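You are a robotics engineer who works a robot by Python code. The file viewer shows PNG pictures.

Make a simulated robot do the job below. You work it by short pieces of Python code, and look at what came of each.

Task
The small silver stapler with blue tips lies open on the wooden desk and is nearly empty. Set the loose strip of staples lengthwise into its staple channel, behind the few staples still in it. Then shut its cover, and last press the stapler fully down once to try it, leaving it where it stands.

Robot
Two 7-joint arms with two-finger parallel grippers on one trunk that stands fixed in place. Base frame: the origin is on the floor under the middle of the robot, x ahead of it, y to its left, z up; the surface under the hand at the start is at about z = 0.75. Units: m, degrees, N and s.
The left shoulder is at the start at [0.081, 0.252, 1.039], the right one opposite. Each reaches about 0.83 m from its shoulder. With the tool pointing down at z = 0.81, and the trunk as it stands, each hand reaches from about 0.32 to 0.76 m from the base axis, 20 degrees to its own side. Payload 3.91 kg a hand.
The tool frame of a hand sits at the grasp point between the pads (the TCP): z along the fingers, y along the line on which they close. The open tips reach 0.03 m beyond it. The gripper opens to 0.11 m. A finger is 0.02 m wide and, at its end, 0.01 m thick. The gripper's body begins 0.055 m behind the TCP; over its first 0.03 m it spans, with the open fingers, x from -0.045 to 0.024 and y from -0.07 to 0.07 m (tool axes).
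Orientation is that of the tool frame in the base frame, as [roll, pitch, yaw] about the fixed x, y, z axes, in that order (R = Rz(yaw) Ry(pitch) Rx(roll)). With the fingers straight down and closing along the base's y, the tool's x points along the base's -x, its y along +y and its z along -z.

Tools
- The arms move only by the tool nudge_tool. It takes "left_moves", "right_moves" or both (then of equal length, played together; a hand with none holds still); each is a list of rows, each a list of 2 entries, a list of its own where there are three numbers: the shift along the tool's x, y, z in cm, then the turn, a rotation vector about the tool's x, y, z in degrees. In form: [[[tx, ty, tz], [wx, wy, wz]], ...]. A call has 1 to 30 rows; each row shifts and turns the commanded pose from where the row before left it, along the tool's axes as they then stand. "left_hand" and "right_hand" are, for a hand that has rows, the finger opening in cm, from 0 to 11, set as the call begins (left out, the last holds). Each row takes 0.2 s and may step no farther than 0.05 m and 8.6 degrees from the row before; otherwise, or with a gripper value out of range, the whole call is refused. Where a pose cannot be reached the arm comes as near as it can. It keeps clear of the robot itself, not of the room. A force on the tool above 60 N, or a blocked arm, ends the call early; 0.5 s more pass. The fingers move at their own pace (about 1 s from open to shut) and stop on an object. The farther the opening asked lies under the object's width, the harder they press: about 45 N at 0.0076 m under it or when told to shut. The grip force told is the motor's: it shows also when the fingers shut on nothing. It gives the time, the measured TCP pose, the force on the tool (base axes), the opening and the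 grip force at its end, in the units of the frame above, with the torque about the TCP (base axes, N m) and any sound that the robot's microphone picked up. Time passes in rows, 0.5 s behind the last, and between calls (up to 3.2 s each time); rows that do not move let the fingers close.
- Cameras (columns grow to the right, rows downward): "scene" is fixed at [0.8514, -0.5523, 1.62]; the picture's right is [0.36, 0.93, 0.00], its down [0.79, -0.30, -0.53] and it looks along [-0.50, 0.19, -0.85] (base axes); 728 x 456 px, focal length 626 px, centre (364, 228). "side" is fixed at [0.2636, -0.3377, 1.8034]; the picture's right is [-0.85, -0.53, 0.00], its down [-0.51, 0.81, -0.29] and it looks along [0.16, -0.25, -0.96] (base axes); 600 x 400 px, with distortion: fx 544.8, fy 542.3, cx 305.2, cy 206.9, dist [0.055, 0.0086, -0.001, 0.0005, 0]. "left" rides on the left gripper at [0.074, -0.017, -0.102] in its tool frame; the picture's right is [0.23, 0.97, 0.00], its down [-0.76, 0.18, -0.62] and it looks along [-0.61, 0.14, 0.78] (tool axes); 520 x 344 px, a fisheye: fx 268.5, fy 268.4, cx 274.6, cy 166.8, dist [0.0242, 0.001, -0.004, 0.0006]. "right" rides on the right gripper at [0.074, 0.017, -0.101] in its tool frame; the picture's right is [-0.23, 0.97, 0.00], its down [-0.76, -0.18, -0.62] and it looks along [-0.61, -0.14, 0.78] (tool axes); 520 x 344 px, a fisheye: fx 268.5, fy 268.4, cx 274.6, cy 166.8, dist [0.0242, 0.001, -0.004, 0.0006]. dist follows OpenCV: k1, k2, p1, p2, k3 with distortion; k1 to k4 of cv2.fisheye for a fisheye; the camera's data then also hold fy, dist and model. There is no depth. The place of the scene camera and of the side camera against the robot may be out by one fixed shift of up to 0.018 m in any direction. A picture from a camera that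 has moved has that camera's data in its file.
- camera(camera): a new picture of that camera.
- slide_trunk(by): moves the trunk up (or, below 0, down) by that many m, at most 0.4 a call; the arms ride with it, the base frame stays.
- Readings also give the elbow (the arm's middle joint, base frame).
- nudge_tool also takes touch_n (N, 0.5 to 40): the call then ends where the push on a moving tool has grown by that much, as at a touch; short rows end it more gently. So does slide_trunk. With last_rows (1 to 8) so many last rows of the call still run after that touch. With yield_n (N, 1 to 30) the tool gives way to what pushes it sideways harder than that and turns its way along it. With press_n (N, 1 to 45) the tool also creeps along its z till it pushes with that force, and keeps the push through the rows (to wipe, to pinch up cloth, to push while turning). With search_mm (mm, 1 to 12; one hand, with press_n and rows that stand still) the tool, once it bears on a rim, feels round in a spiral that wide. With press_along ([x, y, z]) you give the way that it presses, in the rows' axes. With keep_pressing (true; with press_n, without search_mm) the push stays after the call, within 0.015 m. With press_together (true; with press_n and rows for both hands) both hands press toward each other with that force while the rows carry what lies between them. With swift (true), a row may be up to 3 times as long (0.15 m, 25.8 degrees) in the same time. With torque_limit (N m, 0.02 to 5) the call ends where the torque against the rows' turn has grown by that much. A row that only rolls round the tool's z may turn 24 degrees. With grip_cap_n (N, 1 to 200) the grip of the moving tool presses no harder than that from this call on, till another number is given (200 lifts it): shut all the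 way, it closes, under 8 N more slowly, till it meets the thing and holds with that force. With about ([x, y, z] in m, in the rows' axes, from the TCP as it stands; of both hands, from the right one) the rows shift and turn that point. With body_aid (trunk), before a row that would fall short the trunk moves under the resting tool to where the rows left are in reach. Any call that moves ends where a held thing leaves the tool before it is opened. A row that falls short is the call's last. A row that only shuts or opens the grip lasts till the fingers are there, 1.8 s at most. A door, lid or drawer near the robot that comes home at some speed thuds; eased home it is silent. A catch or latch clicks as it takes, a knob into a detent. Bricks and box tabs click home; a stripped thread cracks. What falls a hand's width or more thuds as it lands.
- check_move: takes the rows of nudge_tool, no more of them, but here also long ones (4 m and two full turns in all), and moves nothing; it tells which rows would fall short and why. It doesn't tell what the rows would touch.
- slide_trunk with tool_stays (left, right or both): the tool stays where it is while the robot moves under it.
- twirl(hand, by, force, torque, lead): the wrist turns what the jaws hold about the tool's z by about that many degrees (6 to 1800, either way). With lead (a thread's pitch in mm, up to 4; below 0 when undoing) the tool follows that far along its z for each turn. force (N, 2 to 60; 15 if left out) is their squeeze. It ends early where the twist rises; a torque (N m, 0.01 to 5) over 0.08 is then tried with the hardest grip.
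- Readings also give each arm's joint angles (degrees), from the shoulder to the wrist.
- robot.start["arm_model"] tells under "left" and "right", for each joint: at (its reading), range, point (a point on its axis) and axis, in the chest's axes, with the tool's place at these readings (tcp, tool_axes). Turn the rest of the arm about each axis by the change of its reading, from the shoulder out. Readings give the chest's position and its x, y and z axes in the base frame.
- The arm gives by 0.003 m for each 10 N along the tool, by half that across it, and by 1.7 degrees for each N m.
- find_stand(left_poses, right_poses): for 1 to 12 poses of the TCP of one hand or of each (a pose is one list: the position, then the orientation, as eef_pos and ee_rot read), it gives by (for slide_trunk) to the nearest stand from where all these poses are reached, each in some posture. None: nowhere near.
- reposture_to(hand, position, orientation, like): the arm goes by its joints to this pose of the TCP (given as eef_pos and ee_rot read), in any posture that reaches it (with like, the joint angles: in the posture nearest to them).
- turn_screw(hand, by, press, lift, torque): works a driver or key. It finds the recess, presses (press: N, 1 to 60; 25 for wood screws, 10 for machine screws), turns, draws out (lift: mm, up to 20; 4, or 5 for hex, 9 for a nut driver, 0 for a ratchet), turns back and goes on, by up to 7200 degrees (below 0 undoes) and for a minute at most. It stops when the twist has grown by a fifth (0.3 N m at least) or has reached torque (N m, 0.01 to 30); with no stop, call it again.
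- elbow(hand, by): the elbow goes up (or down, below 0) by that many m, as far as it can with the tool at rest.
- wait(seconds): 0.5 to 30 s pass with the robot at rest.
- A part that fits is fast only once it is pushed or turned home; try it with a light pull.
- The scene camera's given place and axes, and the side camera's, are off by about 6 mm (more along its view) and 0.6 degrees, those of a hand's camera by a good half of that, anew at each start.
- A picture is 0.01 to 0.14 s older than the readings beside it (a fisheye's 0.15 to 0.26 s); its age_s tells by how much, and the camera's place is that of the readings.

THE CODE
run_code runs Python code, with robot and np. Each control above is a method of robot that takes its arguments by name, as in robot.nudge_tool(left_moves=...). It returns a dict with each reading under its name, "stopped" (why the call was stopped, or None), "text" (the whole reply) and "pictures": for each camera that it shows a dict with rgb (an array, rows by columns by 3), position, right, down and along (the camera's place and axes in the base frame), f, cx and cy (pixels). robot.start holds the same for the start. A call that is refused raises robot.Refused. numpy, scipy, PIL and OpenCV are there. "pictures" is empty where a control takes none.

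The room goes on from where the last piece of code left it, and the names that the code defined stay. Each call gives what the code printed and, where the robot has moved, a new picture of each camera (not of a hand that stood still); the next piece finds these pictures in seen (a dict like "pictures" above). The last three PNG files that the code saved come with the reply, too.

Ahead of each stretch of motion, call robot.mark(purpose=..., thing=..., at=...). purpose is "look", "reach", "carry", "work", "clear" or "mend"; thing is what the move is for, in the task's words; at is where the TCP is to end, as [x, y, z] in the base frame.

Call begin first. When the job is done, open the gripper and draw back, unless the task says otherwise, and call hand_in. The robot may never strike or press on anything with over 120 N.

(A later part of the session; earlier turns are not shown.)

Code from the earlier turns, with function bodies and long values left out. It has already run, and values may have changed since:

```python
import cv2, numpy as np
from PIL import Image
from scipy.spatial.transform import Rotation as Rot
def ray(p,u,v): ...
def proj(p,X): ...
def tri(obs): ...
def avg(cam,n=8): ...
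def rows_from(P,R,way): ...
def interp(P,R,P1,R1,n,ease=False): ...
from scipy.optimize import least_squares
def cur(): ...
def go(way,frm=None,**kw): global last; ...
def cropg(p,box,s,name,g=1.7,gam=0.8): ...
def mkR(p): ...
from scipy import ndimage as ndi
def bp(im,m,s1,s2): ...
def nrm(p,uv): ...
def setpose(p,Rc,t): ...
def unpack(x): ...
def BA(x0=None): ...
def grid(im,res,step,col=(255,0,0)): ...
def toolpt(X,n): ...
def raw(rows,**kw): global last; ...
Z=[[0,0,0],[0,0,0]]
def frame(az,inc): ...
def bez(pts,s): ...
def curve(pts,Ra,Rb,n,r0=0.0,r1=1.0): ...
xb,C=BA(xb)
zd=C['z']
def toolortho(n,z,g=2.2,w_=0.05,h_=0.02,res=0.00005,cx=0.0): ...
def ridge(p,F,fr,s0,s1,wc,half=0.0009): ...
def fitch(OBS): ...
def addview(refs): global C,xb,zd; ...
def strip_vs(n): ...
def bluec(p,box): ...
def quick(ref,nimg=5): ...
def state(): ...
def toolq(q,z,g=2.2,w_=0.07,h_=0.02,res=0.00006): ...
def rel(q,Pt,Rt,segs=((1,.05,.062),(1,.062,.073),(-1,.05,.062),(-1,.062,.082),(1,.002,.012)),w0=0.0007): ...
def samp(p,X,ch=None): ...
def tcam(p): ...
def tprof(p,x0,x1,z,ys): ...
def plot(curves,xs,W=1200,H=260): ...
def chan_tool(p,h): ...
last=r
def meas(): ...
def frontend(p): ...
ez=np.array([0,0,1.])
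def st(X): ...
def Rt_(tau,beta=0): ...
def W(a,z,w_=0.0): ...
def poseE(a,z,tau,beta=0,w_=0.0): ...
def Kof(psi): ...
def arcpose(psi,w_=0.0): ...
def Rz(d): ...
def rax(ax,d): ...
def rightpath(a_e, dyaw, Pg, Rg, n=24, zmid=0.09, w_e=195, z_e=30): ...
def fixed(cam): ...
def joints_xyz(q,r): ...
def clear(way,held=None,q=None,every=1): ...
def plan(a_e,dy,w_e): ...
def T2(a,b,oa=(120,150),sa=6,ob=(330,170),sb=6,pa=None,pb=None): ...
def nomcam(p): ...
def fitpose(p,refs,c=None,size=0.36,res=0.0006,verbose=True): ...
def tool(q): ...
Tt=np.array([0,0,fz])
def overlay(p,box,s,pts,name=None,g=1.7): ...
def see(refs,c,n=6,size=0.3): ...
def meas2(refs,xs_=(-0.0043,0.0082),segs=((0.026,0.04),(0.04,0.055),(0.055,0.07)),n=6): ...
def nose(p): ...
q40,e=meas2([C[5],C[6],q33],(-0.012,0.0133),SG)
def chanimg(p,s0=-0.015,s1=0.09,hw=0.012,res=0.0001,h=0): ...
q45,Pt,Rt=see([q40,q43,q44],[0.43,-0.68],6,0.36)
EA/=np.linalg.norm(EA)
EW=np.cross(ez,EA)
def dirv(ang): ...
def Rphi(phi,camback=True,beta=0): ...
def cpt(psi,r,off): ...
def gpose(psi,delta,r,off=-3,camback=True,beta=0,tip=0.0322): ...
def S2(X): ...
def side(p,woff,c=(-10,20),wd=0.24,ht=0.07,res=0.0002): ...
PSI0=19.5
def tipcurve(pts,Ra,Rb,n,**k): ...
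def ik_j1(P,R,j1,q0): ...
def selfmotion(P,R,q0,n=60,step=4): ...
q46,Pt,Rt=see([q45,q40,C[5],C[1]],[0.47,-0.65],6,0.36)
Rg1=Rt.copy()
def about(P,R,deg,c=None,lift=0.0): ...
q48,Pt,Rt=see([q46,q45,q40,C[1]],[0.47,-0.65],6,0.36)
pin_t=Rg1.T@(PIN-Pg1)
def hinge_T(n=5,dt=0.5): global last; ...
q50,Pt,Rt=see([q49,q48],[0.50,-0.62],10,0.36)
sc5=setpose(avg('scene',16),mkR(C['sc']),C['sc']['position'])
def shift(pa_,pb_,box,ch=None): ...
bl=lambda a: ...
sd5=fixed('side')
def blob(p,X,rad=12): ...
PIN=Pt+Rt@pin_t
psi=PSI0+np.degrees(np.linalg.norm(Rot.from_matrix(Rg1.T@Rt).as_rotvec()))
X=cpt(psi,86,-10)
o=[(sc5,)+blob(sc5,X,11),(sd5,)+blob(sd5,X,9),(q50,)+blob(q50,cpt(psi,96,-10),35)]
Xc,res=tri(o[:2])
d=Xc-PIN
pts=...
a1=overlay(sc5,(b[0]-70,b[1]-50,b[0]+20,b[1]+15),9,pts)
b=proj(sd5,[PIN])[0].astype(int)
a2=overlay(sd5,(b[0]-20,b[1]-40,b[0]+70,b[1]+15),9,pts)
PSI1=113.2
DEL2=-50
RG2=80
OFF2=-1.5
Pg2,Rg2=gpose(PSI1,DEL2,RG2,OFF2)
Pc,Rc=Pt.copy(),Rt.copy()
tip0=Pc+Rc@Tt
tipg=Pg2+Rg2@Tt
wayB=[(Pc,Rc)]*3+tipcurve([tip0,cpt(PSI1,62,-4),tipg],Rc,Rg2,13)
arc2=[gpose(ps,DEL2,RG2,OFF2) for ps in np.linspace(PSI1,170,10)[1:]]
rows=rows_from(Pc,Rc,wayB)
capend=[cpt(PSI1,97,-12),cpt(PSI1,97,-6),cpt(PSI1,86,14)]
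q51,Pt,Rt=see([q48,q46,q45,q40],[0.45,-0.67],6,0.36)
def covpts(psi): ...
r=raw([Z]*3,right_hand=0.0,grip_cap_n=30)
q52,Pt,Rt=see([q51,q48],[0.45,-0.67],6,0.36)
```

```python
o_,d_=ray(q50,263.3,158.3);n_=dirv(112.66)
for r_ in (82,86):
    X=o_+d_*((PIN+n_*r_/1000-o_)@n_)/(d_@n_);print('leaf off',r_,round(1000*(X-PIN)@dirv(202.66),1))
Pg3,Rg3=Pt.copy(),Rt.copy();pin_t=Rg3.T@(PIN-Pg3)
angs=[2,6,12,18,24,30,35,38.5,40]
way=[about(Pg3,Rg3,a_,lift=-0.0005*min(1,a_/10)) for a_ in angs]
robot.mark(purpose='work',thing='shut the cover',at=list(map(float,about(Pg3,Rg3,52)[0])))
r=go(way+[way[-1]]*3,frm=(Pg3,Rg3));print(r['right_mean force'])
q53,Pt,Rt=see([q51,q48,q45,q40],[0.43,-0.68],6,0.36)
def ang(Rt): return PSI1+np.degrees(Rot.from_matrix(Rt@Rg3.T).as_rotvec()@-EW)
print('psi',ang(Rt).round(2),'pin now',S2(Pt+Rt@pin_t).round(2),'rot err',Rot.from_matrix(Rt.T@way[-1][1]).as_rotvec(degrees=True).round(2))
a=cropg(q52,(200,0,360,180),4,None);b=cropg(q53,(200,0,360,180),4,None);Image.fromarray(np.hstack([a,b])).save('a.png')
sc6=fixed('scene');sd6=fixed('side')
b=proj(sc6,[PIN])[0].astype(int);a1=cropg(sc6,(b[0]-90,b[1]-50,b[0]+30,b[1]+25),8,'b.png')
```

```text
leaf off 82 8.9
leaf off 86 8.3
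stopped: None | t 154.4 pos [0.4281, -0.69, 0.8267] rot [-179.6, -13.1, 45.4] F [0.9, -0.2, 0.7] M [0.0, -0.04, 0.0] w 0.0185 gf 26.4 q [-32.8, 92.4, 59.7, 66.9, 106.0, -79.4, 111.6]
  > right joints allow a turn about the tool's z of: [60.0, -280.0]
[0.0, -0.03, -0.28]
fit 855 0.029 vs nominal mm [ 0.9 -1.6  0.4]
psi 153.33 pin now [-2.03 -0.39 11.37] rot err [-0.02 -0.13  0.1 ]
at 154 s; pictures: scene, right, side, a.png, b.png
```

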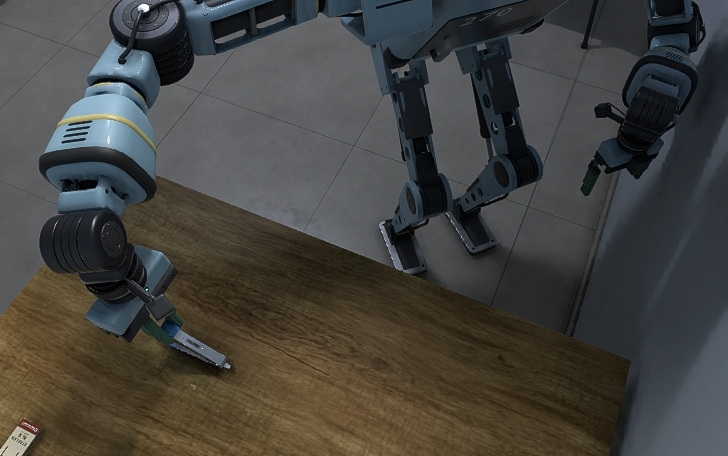

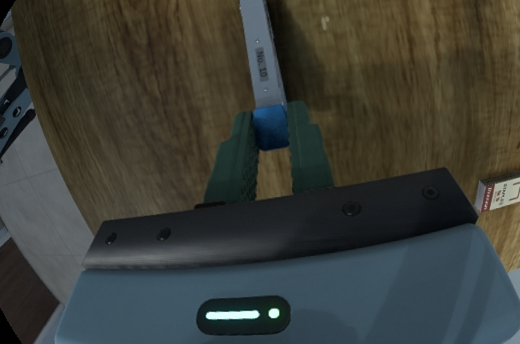

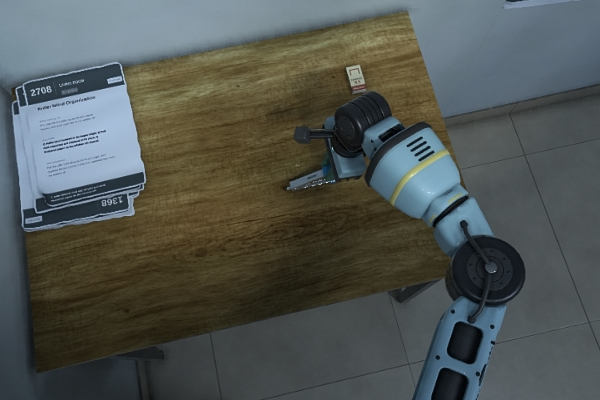

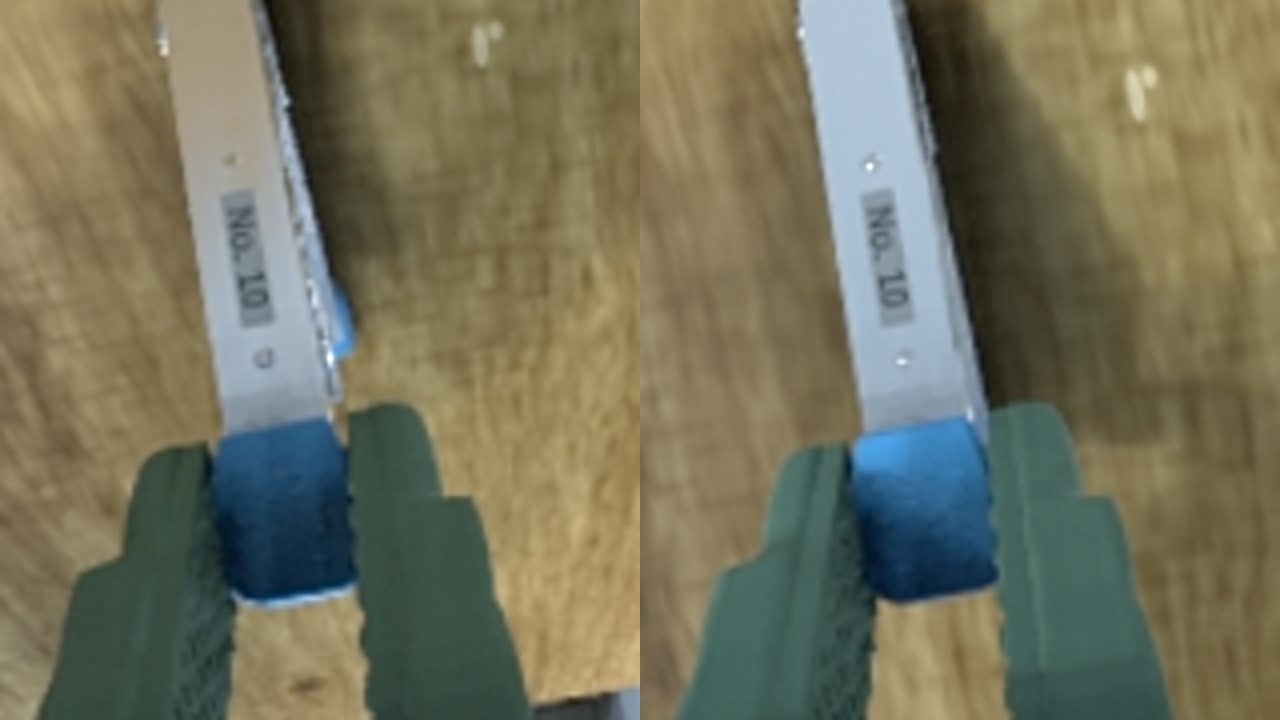

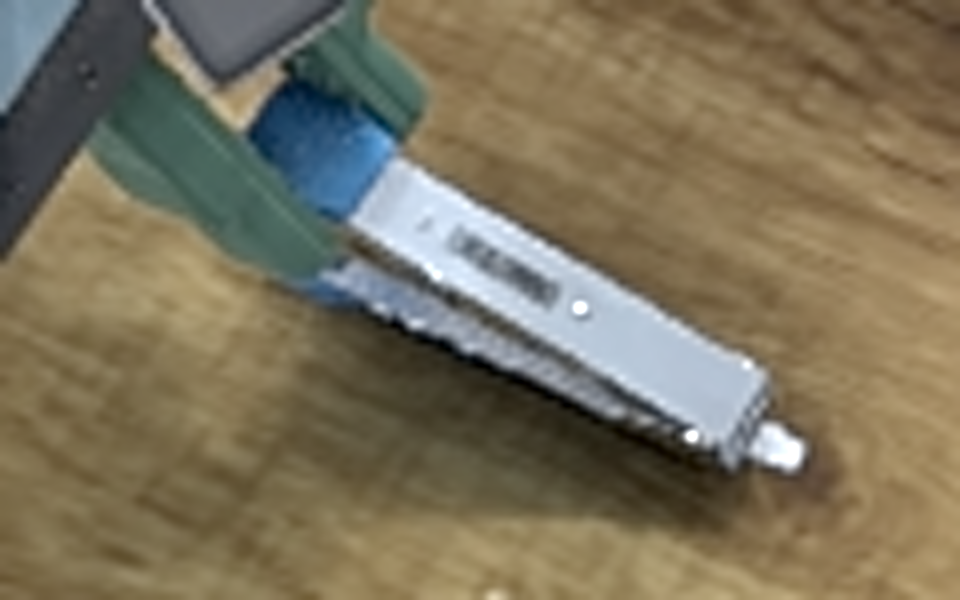

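```python
Pc,Rc=Pt.copy(),Rt.copy();pin_now=Pc+Rc@pin_t;psi_c=ang(Rt)
angs=[2,4.5,7,9,10.5,12,13]
way=[about(Pc,Rc,a_,c=pin_now,lift=-0.0004*min(1,a_/6)) for a_ in angs]
r=go(way+[way[-1]]*3,frm=(Pc,Rc),touch_n=7);print(r['right_mean force'],[l for l in r['text'].split('\n') if not l.startswith(('left','right','chest','trunk'))])
q54,Pt,Rt=see([q53,q45,q40],[0.43,-0.68],6,0.36)
print('psi',ang(Rt).round(2),'pin now',S2(Pt+Rt@pin_t).round(2),'rot err',Rot.from_matrix(Rt.T@way[-1][1]).as_rotvec(degrees=True).round(2))
a=cropg(q53,(200,0,360,180),4,None);b=cropg(q54,(200,0,360,180),4,None);Image.fromarray(np.hstack([a,b])).save('a.png')
sc7=fixed('scene');sd7=fixed('side')
b=proj(sc7,[PIN])[0].astype(int);a1=cropg(sc7,(b[0]-90,b[1]-50,b[0]+30,b[1]+25),8,'b.png')
```

```text
stopped: None | t 156.6 pos [0.4168, -0.6993, 0.8074] rot [-179.6, -26.2, 45.4] F [-0.4, 0.9, 0.5] M [0.02, 0.04, 0.01] w 0.0185 gf 26.4 q [-35.6, 90.1, 56.7, 61.0, 122.7, -73.9, 98.7]
  > right joints allow a turn about the tool's z of: [70.0, -270.0]
  > heard: click
[-0.06, 0.07, 0.95] ['time: 156.6', 'heard: click']
fit 725 0.028 vs nominal mm [ 0.4 -0.2 -0.3]
psi 166.28 pin now [-2.98  0.48 10.92] rot err [-0.05  0.05 -0.02]
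at 157 s; pictures: scene, right, side, a.png, b.png
```

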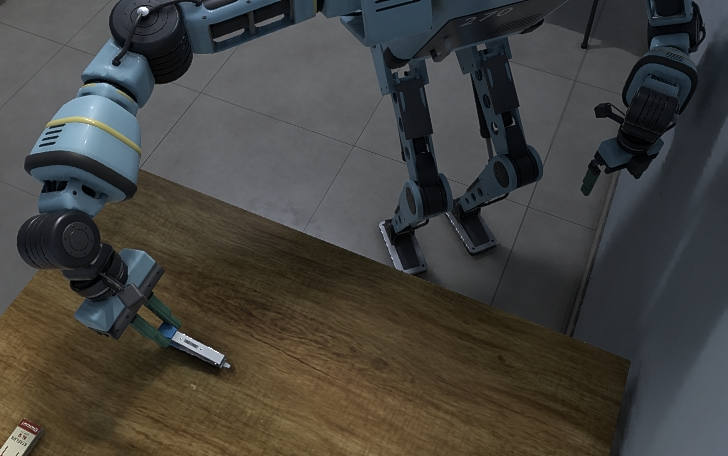

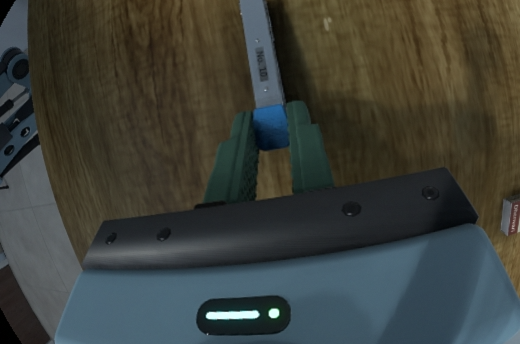

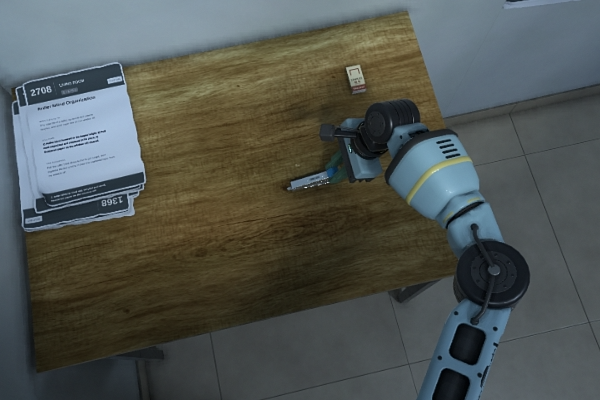

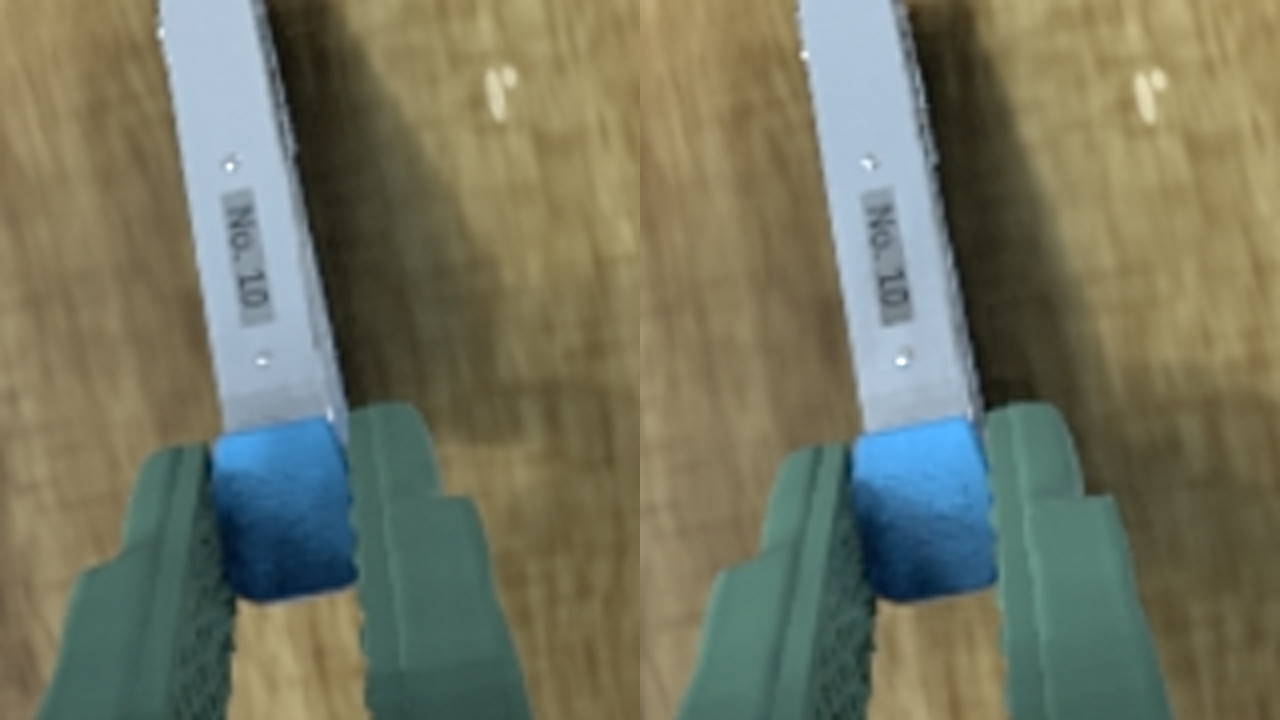

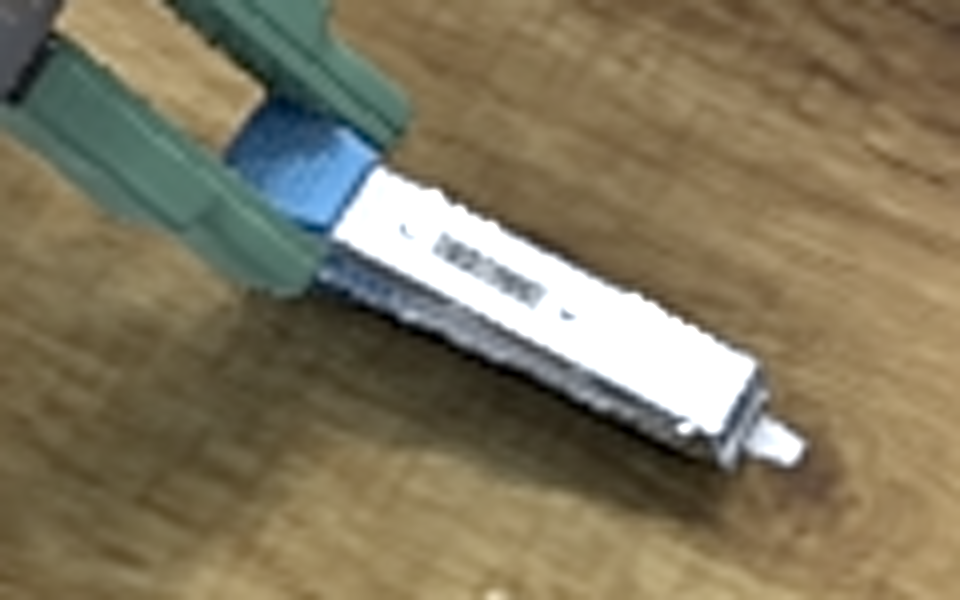

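```python
Pc,Rc=Pt.copy(),Rt.copy();pin_now=Pc+Rc@pin_t
PIN=pin_now.copy();PIN[2]=zd+0.0115
Rv=Rphi(90)
def presspose(psi,up=0.0): return cpt(psi,89.7,-12.4)+EA*0.0097+ez*up-Rv@Tt,Rv
Ph,_=presspose(162.5,0.008)
robot.mark(purpose='clear',thing='cover of the stapler',at=list(map(float,Ph)))
way=[about(Pc,Rc,-a_,c=pin_now) for a_ in (1.2,2.4,3.2)]
r=go(way,frm=(Pc,Rc))
P1,R1=way[-1];tip0=P1+R1@Tt;tiph=Ph+Rv@Tt
way=[(P1,R1)]*3+tipcurve([tip0,tip0+ez*0.015,tiph],R1,Rv,5)
r=go(way+[way[-1]]*2,frm=(P1,R1),right_hand=3.2)
q55,Pt,Rt=see([q53,q54,q45,q40],[0.43,-0.68],6,0.36)
print('tip',S2(Pt+Rt@Tt).round(2),'want',S2(tiph).round(2),'rot',Rot.from_matrix(Rt.T@Rv).as_rotvec(degrees=True).round(2),'reading tip',S2(cur()[0]+cur()[1]@Tt).round(1))
overlay(q55,(170,0,390,220),4,covpts(162.5),'a.png')
sc8=fixed('scene');sd8=fixed('side')
b=proj(sc8,[PIN])[0].astype(int);a1=overlay(sc8,(b[0]-90,b[1]-50,b[0]+30,b[1]+25),8,covpts(162.5),'b.png')
```

```text
stopped: None | t 157.5 pos [0.4204, -0.6969, 0.8129] rot [-179.4, -23.1, 45.3] F [0.5, 1.2, 0.6] M [0.0, 0.01, 0.0] w 0.0185 gf 26.0 q [-34.5, 90.4, 57.5, 62.7, 118.0, -75.2, 102.4]
  > right joints allow a turn about the tool's z of: [70.0, -270.0]
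stopped: None | t 159.9 pos [0.4319, -0.6846, 0.8389] rot [179.9, 0.0, 45.3] F [-1.0, 0.1, 0.1] M [-0.03, 0.01, 0.01] w 0.0323 gf 0.0 q [-30.1, 95.9, 57.9, 70.8, 94.3, -85.1, 120.6]
  > right joints allow a turn about the tool's z of: [50.0, -290.0]
fit 970 0.024 vs nominal mm [ 1.6 -0.6 -0.1]
tip [-70.12  -0.25  58.53] want [-72.12   0.    58.3 ] rot [ 0.23 -0.04  0.  ] reading tip [-69.1  -0.8  60.2]
at 160 s; pictures: scene, right, side, a.png, b.png
```

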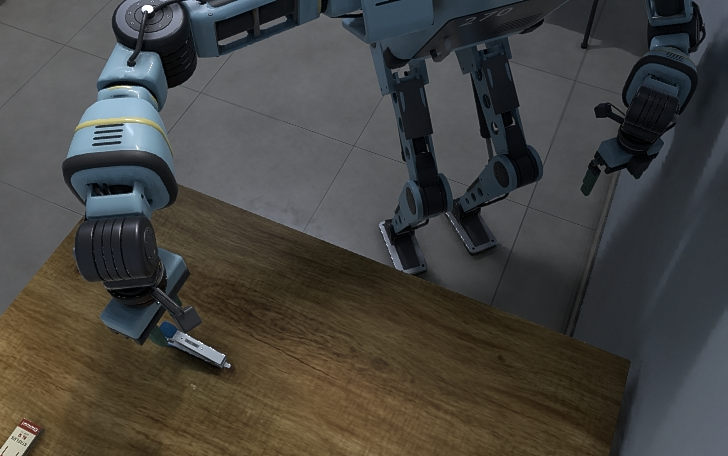

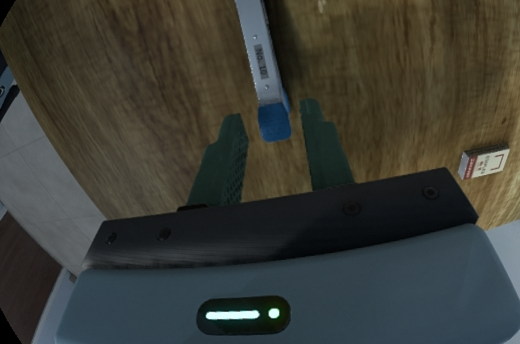

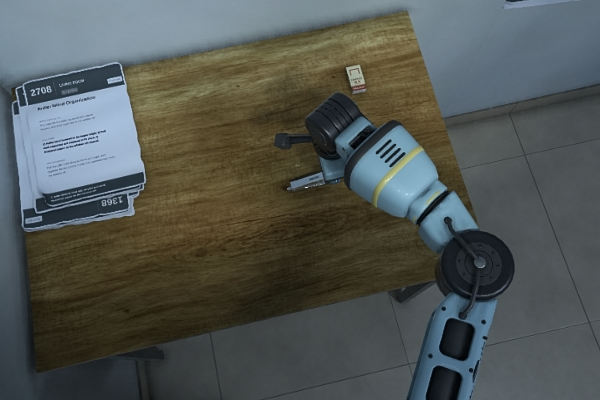

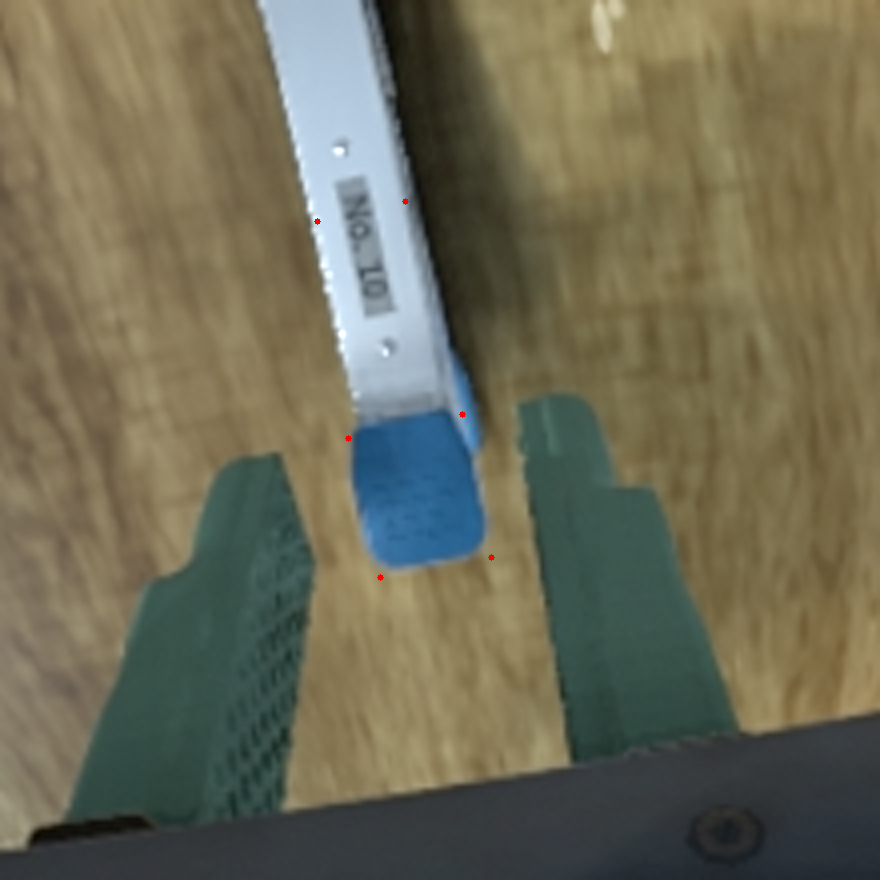

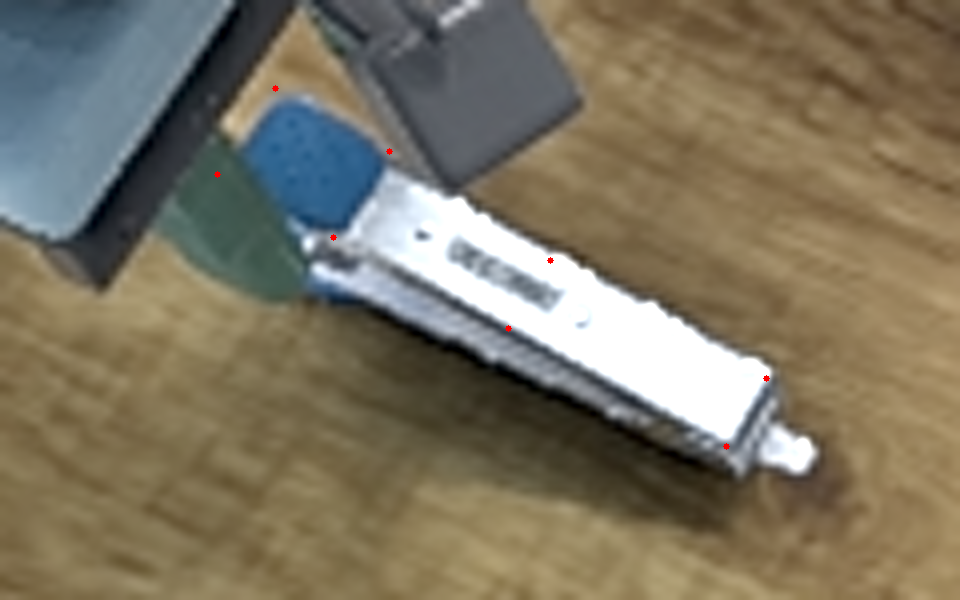

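```python
def px(box,s,x,y): return box[0]+(x+.5)/s-.5,box[1]+(y+.5)/s-.5
bh=(170,0);bs=(b[0]-90,b[1]-50)
obs={'riv1':[(q55,)+px(bh,4,340,149),(sc8,)+px(bs,8,583,318)],'riv2':[(q55,)+px(bh,4,387,348),(sc8,)+px(bs,8,424,233)],
     'lab0':[(q55,)+px(bh,4,348,180),(sc8,)+px(bs,8,556,303)],'lab1':[(q55,)+px(bh,4,383,314),(sc8,)+px(bs,8,450,249)],
     'capb':[(q55,)+px(bh,4,400,416),(sc8,)+px(bs,8,367,196)],'cap':[(q55,)+px(bh,4,418,490),(sc8,)+px(bs,8,310,163)]}
for k,o in obs.items():
    X,res=tri(o);print(k,S2(X).round(1),res)
# the same marks in the cover's own frame, from the 113 deg view
pin51=Pg3+Rg3@pin_t
for k,(x,y),off in [('riv1',(355,181),-6.5),('riv2',(388,370),-6.5),('lab0',(360,209),-6.5),('lab1',(383,337),-6.5),('capb',(398,435),-12)]:
    o_,d_=ray(q51,*px(bh,4,x,y));n_=dirv(PSI1+90);X=o_+d_*((pin51+n_*off/1000-o_)@n_)/(d_@n_);print(k,'r',round(1000*(X-pin51)@dirv(PSI1),1),'w',round(1000*(X-pin51)@EW,1))
```

```text
riv1 [-26.6   1.1  25.6] [0.1, 0.1]
riv2 [-57.8   1.   34.3] [0.2, 0.2]
lab0 [-31.2   0.7  29. ] [0.1, 0.1]
lab1 [-52.2   0.4  33.6] [0.2, 0.2]
capb [-66.1   0.5  43.9] [0.3, 0.3]
cap [-75.8  -0.1  50.4] [0.2, 0.2]
riv1 r 30.1 w 0.4
riv2 r 62.1 w 0.6
lab0 r 35.1 w 0.4
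lab1 r 56.8 w 0.4
capb r 73.6 w 0.2
at 160 s; pictures: none, as the robot has not moved
```

```python
PIN=PIN+EW*0.0005
Pc,Rc=Pt.copy(),Rt.copy()
way=[(Pc,Rc)]*2+[presspose(163.5,0.005),presspose(163.5,0.001),presspose(166),presspose(168.5),presspose(170.5),presspose(172)]
way+=[presspose(ps) for ps in np.arange(172.8,178.1,0.8)]
Pe=way[-1][0];way+=[(Pe-ez*0.0011*i,Rv) for i in range(1,30-len(way)-1)];way+=[way[-1]]*2
print(len(way),S2(way[-1][0]+Rv@Tt).round(1))
robot.mark(purpose='work',thing='press the stapler fully down',at=list(map(float,presspose(180)[0])))
r=go(way,frm=(Pc,Rc),right_hand=0.0,grip_cap_n=200,touch_n=20)
def report(refs):
    q,Pt,Rt=see(refs,[0.43,-0.68],6,0.36)
    F=np.array(last.get('right_mean force',last['right_contact_force']))
    print('tip',S2(Pt+Rt@Tt).round(2),'rot',Rot.from_matrix(Rt.T@Rv).as_rotvec(degrees=True).round(2),'F(a,w,z)',(F@np.stack([EA,EW,ez],1)).round(1))
    return q,Pt,Rt
q56,Pt,Rt=report([q55,q54,q45,q40])
overlay(q56,(170,0,390,220),4,covpts(178),'a.png')
sc9=fixed('scene');sd9=fixed('side')
a1=overlay(sc9,(b[0]-90,b[1]-50,b[0]+30,b[1]+25),8,covpts(178),'b.png')
```

```text
30 [-79.4  -0.   13.3]
stopped: stopped in row 25 (right hand): the force on the tool changed by as much as was asked; the commanded pose now lies on the row's line, as far along as the tool got | t 165.9 pos [0.4241, -0.6902, 0.8047] rot [-179.7, 0.2, 45.3] F [0.1, -0.2, 3.7] M [-0.01, 0.02, 0.02] w 0.0 gf 32.2 q [-33.0, 96.1, 54.8, 69.5, 96.5, -79.9, 118.9]
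  > right joints allow a turn about the tool's z of: [50.0, -290.0]
  > heard: click
  > stopped in row 25 (right hand): the force on the tool changed by as much as was asked; the commanded pose now lies on the row's line, as far along as the tool got
fit 932 0.025 vs nominal mm [ 2.4 -0.9  0.6]
tip [-79.14  -0.06  25.23] rot [-0.25  0.11  0.06] F(a,w,z) [-0.1 -0.2  3.7]
at 166 s; pictures: scene, right, side, a.png, b.png
```

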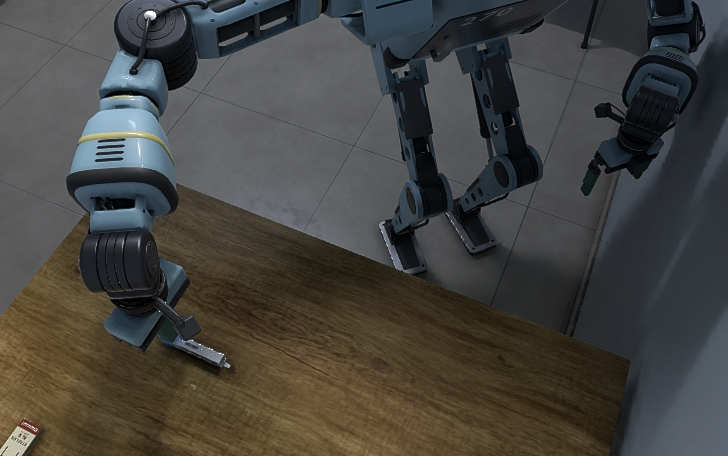

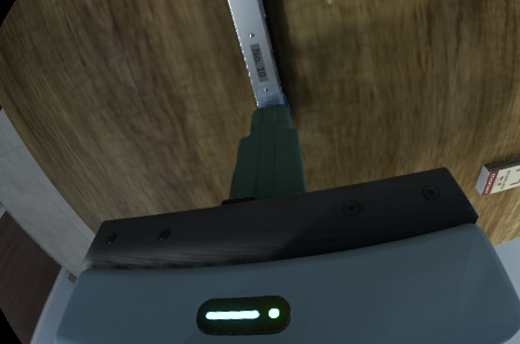

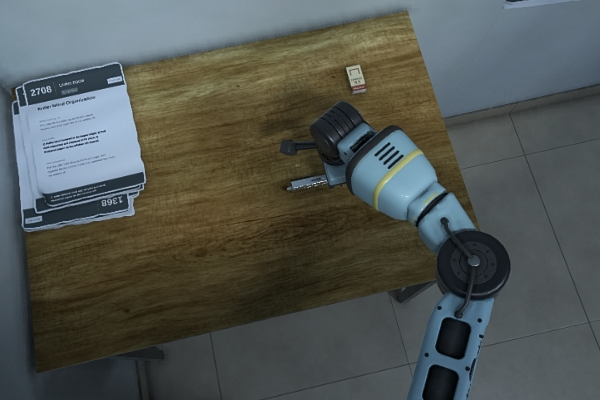

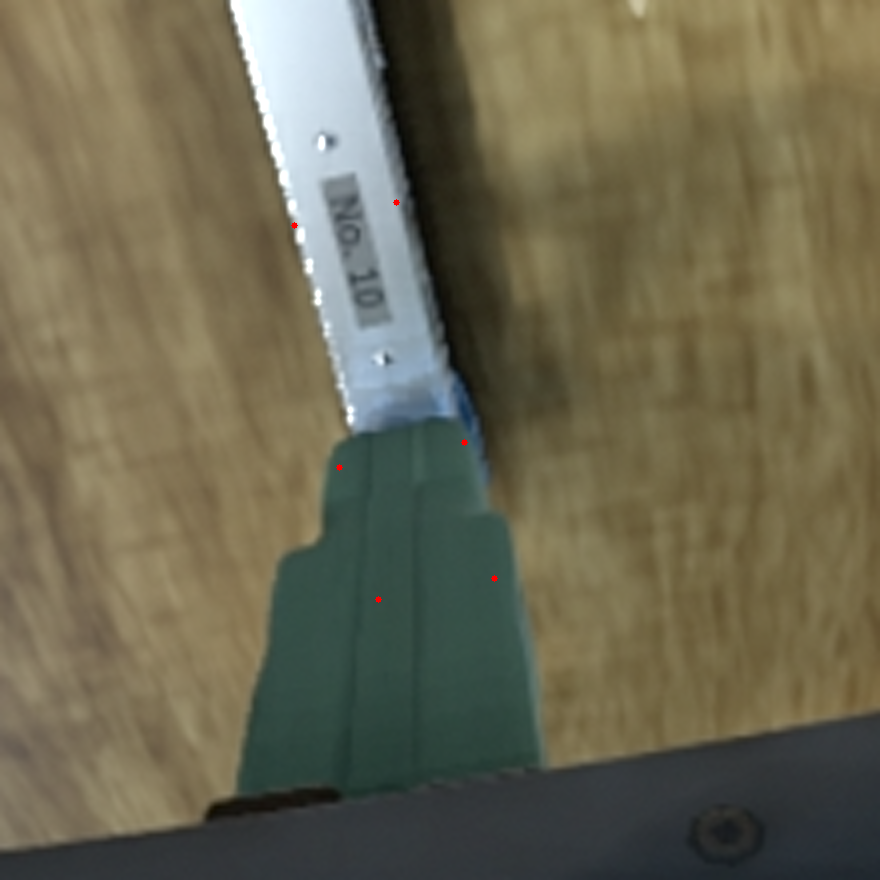

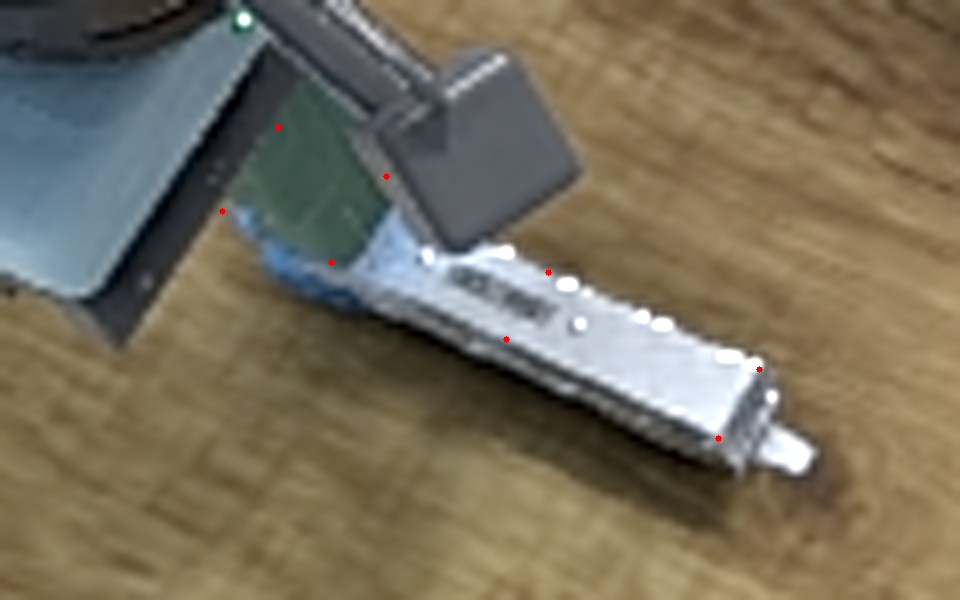

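```python
def covmap(p,psi,pin,off=-6.5,r0=-0.008,r1=0.075,res=0.0001):
    rs=np.arange(r0,r1,res);ws=np.arange(-0.012,0.012,res)
    X=pin+rs[None,:,None]*dirv(psi)+ws[:,None,None]*EW+dirv(psi+90)*off/1000
    return samp(p,X)
def lab(a):
    g=a.mean(2)[80:160];g=np.log(g+5);return ndi.gaussian_filter(g,2)-ndi.gaussian_filter(g,25)
ref=lab(covmap(q51,PSI1,pin51))[:,400:680]
def fitcov(views,psi0):
    def f(x):
        pin=PIN+EA*x[1]/1000+EW*x[2]/1000;out=[]
        for p in views:
            g=lab(covmap(p,x[0],pin))[:,400:680];g=g-g.mean();rf=ref-ref.mean();k=(g*rf).sum()/(rf*rf).sum()
            out.append(((g/max(k,0.2)-rf)[::3,::3]).ravel())
        return np.concatenate(out)
    s=least_squares(f,[psi0,0,0],diff_step=None,x_scale=1,jac='3-point',loss='soft_l1',f_scale=0.05,method='trf') if False else None
    from scipy.optimize import minimize
    s=minimize(lambda x:np.abs(f(x)).mean(),[psi0,0,0],method='Nelder-Mead',options=dict(initial_simplex=[[psi0,0,0],[psi0+1.5,0,0],[psi0,1,0],[psi0,0,0.7]],xatol=0.02,fatol=1e-5))
    return s.x.round(2),round(s.fun,4)
print('rest',fitcov([q55,sc8,sd8],163.5))
print('down',fitcov([q56,sc9,sd9],179))
print('latched',fitcov([q54,sd7],166.3),'153',fitcov([q53,sc6,sd6],153.3))
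ims=[covmap(q51,PSI1,pin51),covmap(q55,163.5,PIN),covmap(q56,179,PIN),covmap(sc9,179,PIN),covmap(sd9,179,PIN)]
Image.fromarray(np.clip(np.vstack(ims)*1.4,0,255).astype(np.uint8)).save('a.png')
```

```text
code115:7: RuntimeWarning: invalid value encountered in log
  g=a.mean(2)[80:160];g=np.log(g+5);return ndi.gaussian_filter(g,2)-ndi.gaussian_filter(g,25)
rest (array([161.92,   0.19,  -0.39]), np.float64(0.0525))
down (array([178.46,   0.25,  -0.62]), np.float64(0.0646))
latched (array([165.58,  -0.19,  -0.78]), np.float64(0.0509)) 153 (array([152.07,   0.54,  -1.58]), np.float64(0.0549))
at 166 s; pictures: a.png
```

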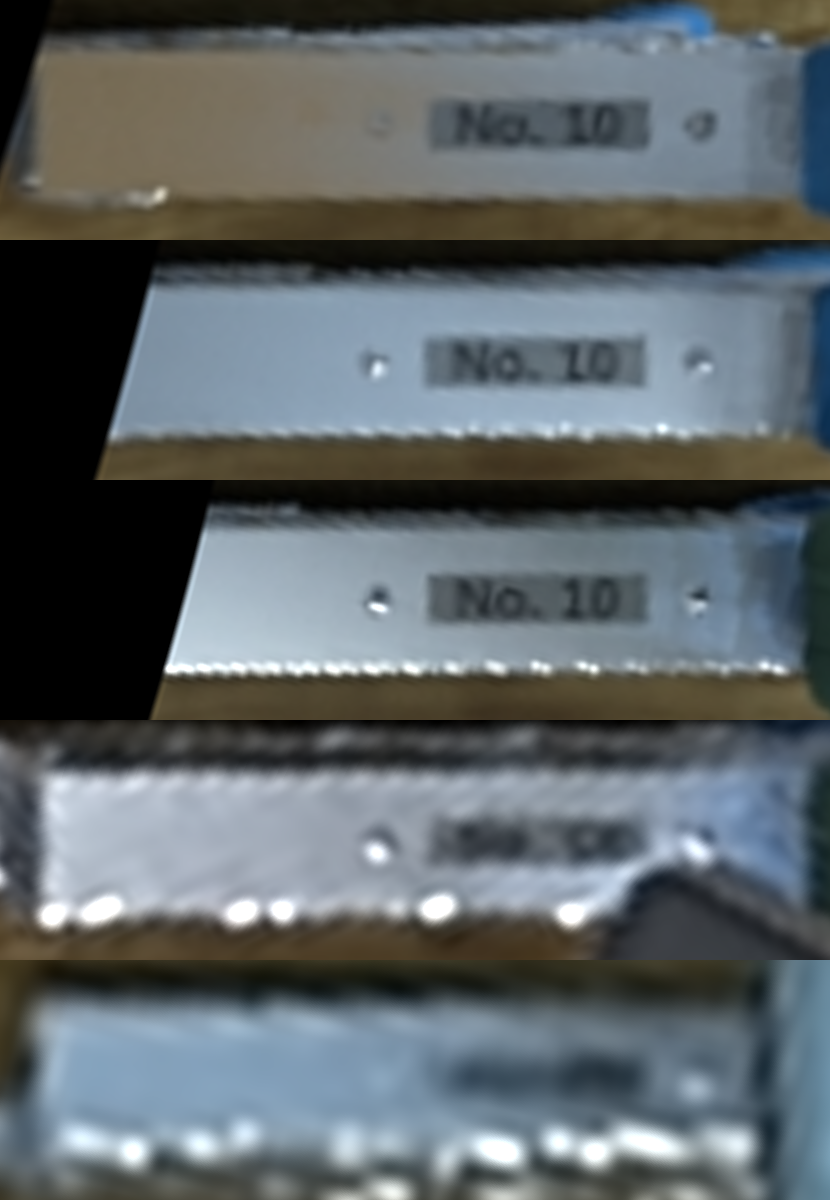

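```python
Pc,Rc=Pt.copy(),Rt.copy()
way=[presspose(ps) for ps in (178,175.5,172.5,169.5,166.5,163.5)]+[presspose(162,0.004),presspose(162,0.014)]
robot.mark(purpose='clear',thing='stapler',at=list(map(float,way[-1][0])))
r=go(way,frm=(Pc,Rc))
Pf=way[-1][0]+ez*0.12+EW*0.10+EA*0.02
robot.mark(purpose='clear',thing='stapler',at=list(map(float,Pf)))
w2=curve([way[-1][0],way[-1][0]+ez*0.08,Pf],Rv,Rv,7)
r=go(w2+[w2[-1]]*2,frm=way[-1],right_hand=8.0)
q57,Pt,Rt=see([q55,q45,q40,C[1]],[0.43,-0.68],10,0.36)
scA=setpose(avg('scene',16),mkR(C['sc']),C['sc']['position']);sdA=setpose(avg('side',16),mkR(C['sd']),C['sd']['position'])
print('rest now',fitcov([q57,scA,sdA],162.5))
u=proj(q57,[cpt(163,50,0)])[0].astype(int);print(u)
cropg(q57,(max(u[0]-60,0),max(u[1]-70,0),u[0]+60,u[1]+70),7,'a.png')
Image.fromarray(np.vstack([cropg(sc8,(b[0]-90,b[1]-50,b[0]+30,b[1]+25),8,None),cropg(scA,(b[0]-90,b[1]-50,b[0]+30,b[1]+25),8,None)])).save('b.png')
u=proj(sdA,[PIN])[0].astype(int);cropg(sdA,(u[0]-25,u[1]-35,u[0]+75,u[1]+25),9,'c.png')
```

```text
stopped: None | t 168.0 pos [0.4287, -0.6864, 0.8441] rot [-179.6, 0.2, 45.3] F [0.4, -0.2, -0.8] M [-0.01, 0.0, 0.0] w 0.0 gf 31.4 q [-28.0, 96.0, 56.5, 70.4, 94.4, -86.4, 120.2]
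  > right joints allow a turn about the tool's z of: [50.0, -290.0]
stopped: None | t 169.9 pos [0.3728, -0.6004, 0.9627] rot [180.0, 0.1, 45.4] F [0.1, 0.1, -0.4] M [0.0, 0.01, -0.02] w 0.0795 gf 0.1 q [-9.9, 85.3, 66.9, 97.2, 89.3, -113.6, 137.8]
  > right joints allow a turn about the tool's z of: [30.0, -310.0]
fit 852 0.018 vs nominal mm [-0.7 -0.3  0.2]
rest now (array([161.73,  -1.24,  -0.47]), np.float64(0.0907))
[361  33]
at 170 s; pictures: scene, right, side, a.png, b.png, c.png
```

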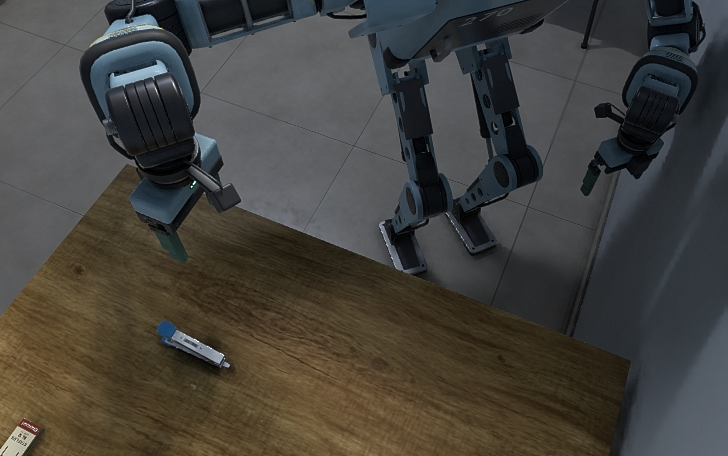

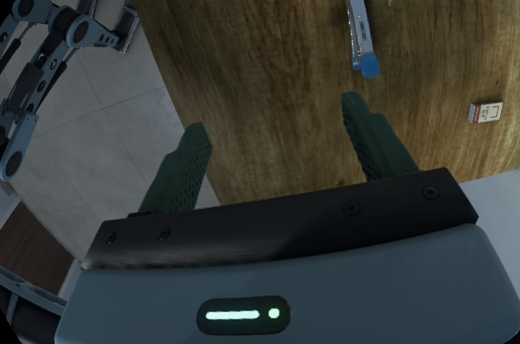

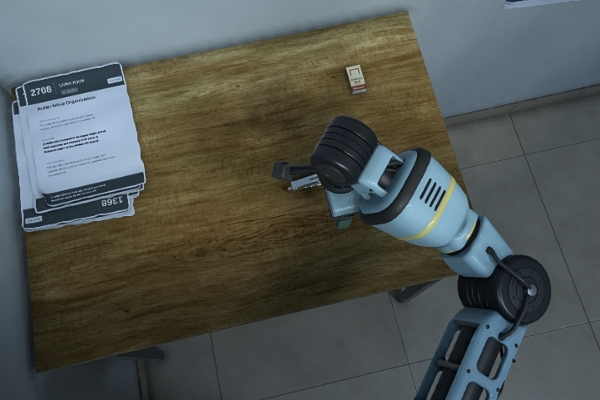

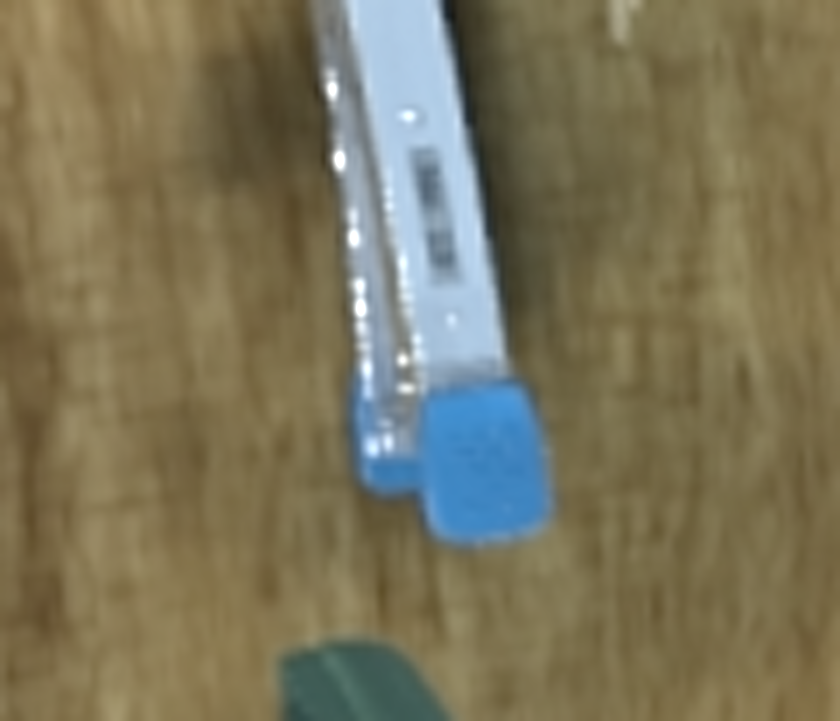

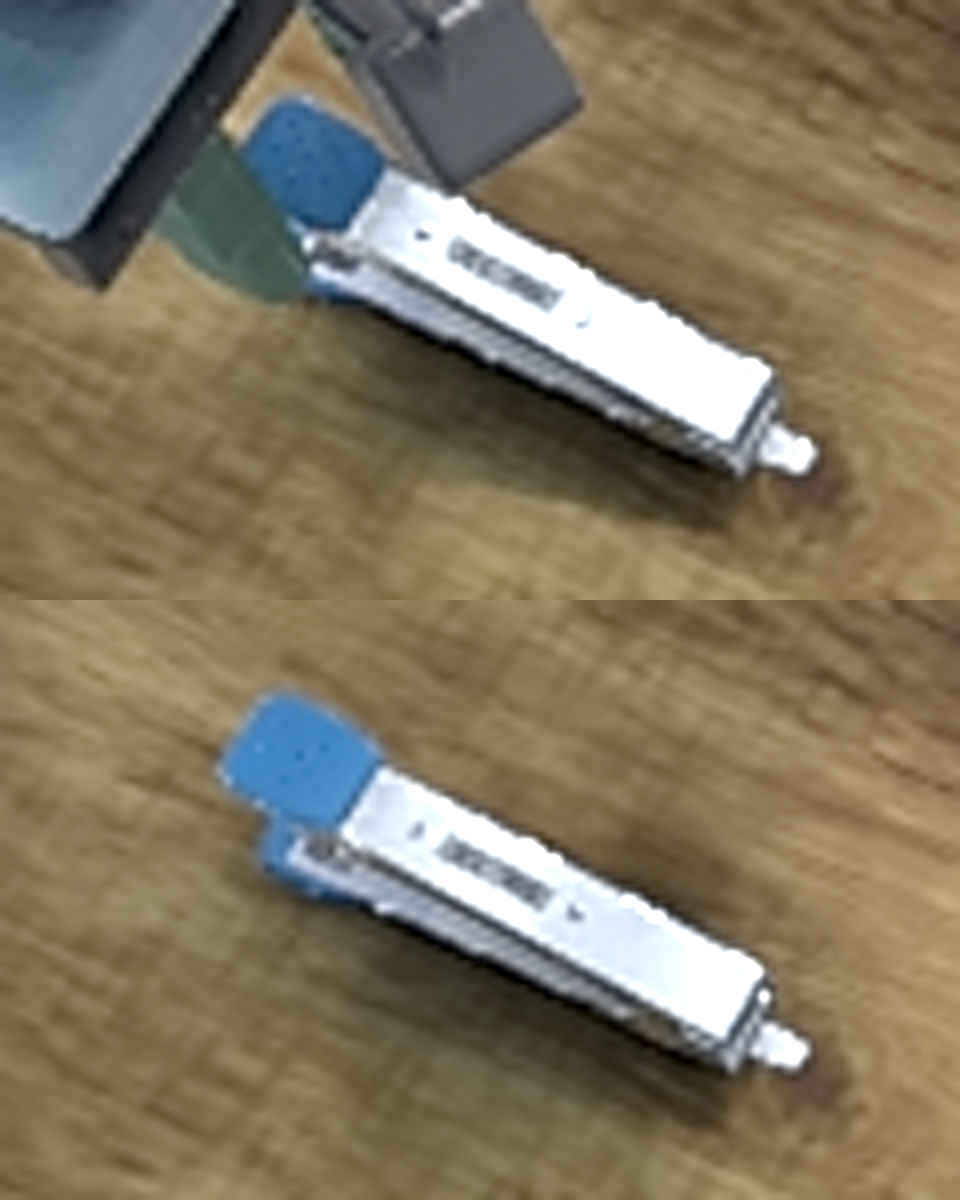

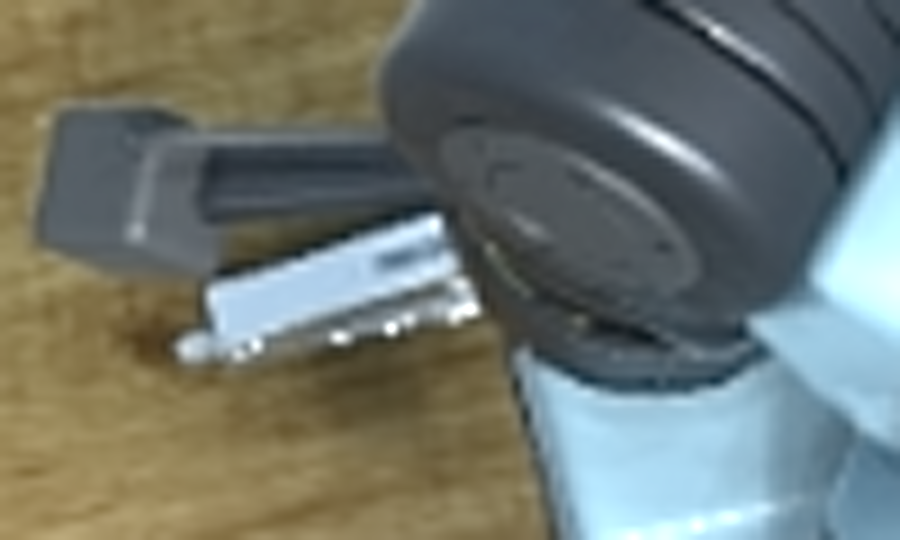

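```python
s0=robot.start['pictures']
a=np.hstack([s0['scene']['rgb'],scA['rgb']]);c=np.hstack([s0['side']['rgb'],sdA['rgb']])
Image.fromarray(a).save('a.png');Image.fromarray(c).save('b.png')
box=(130,290,300,410)
Image.fromarray(np.vstack([cropg(s0['scene'],box,5,None),cropg(scA,box,5,None)])).save('c.png')
print('pin shift from its first place (mm)',(st(PIN-EA*0.0012)).round(1))
```

```text
pin shift from its first place (mm) [-11.4   0.7  11.5]
at 170 s; pictures: a.png, b.png, c.png
```

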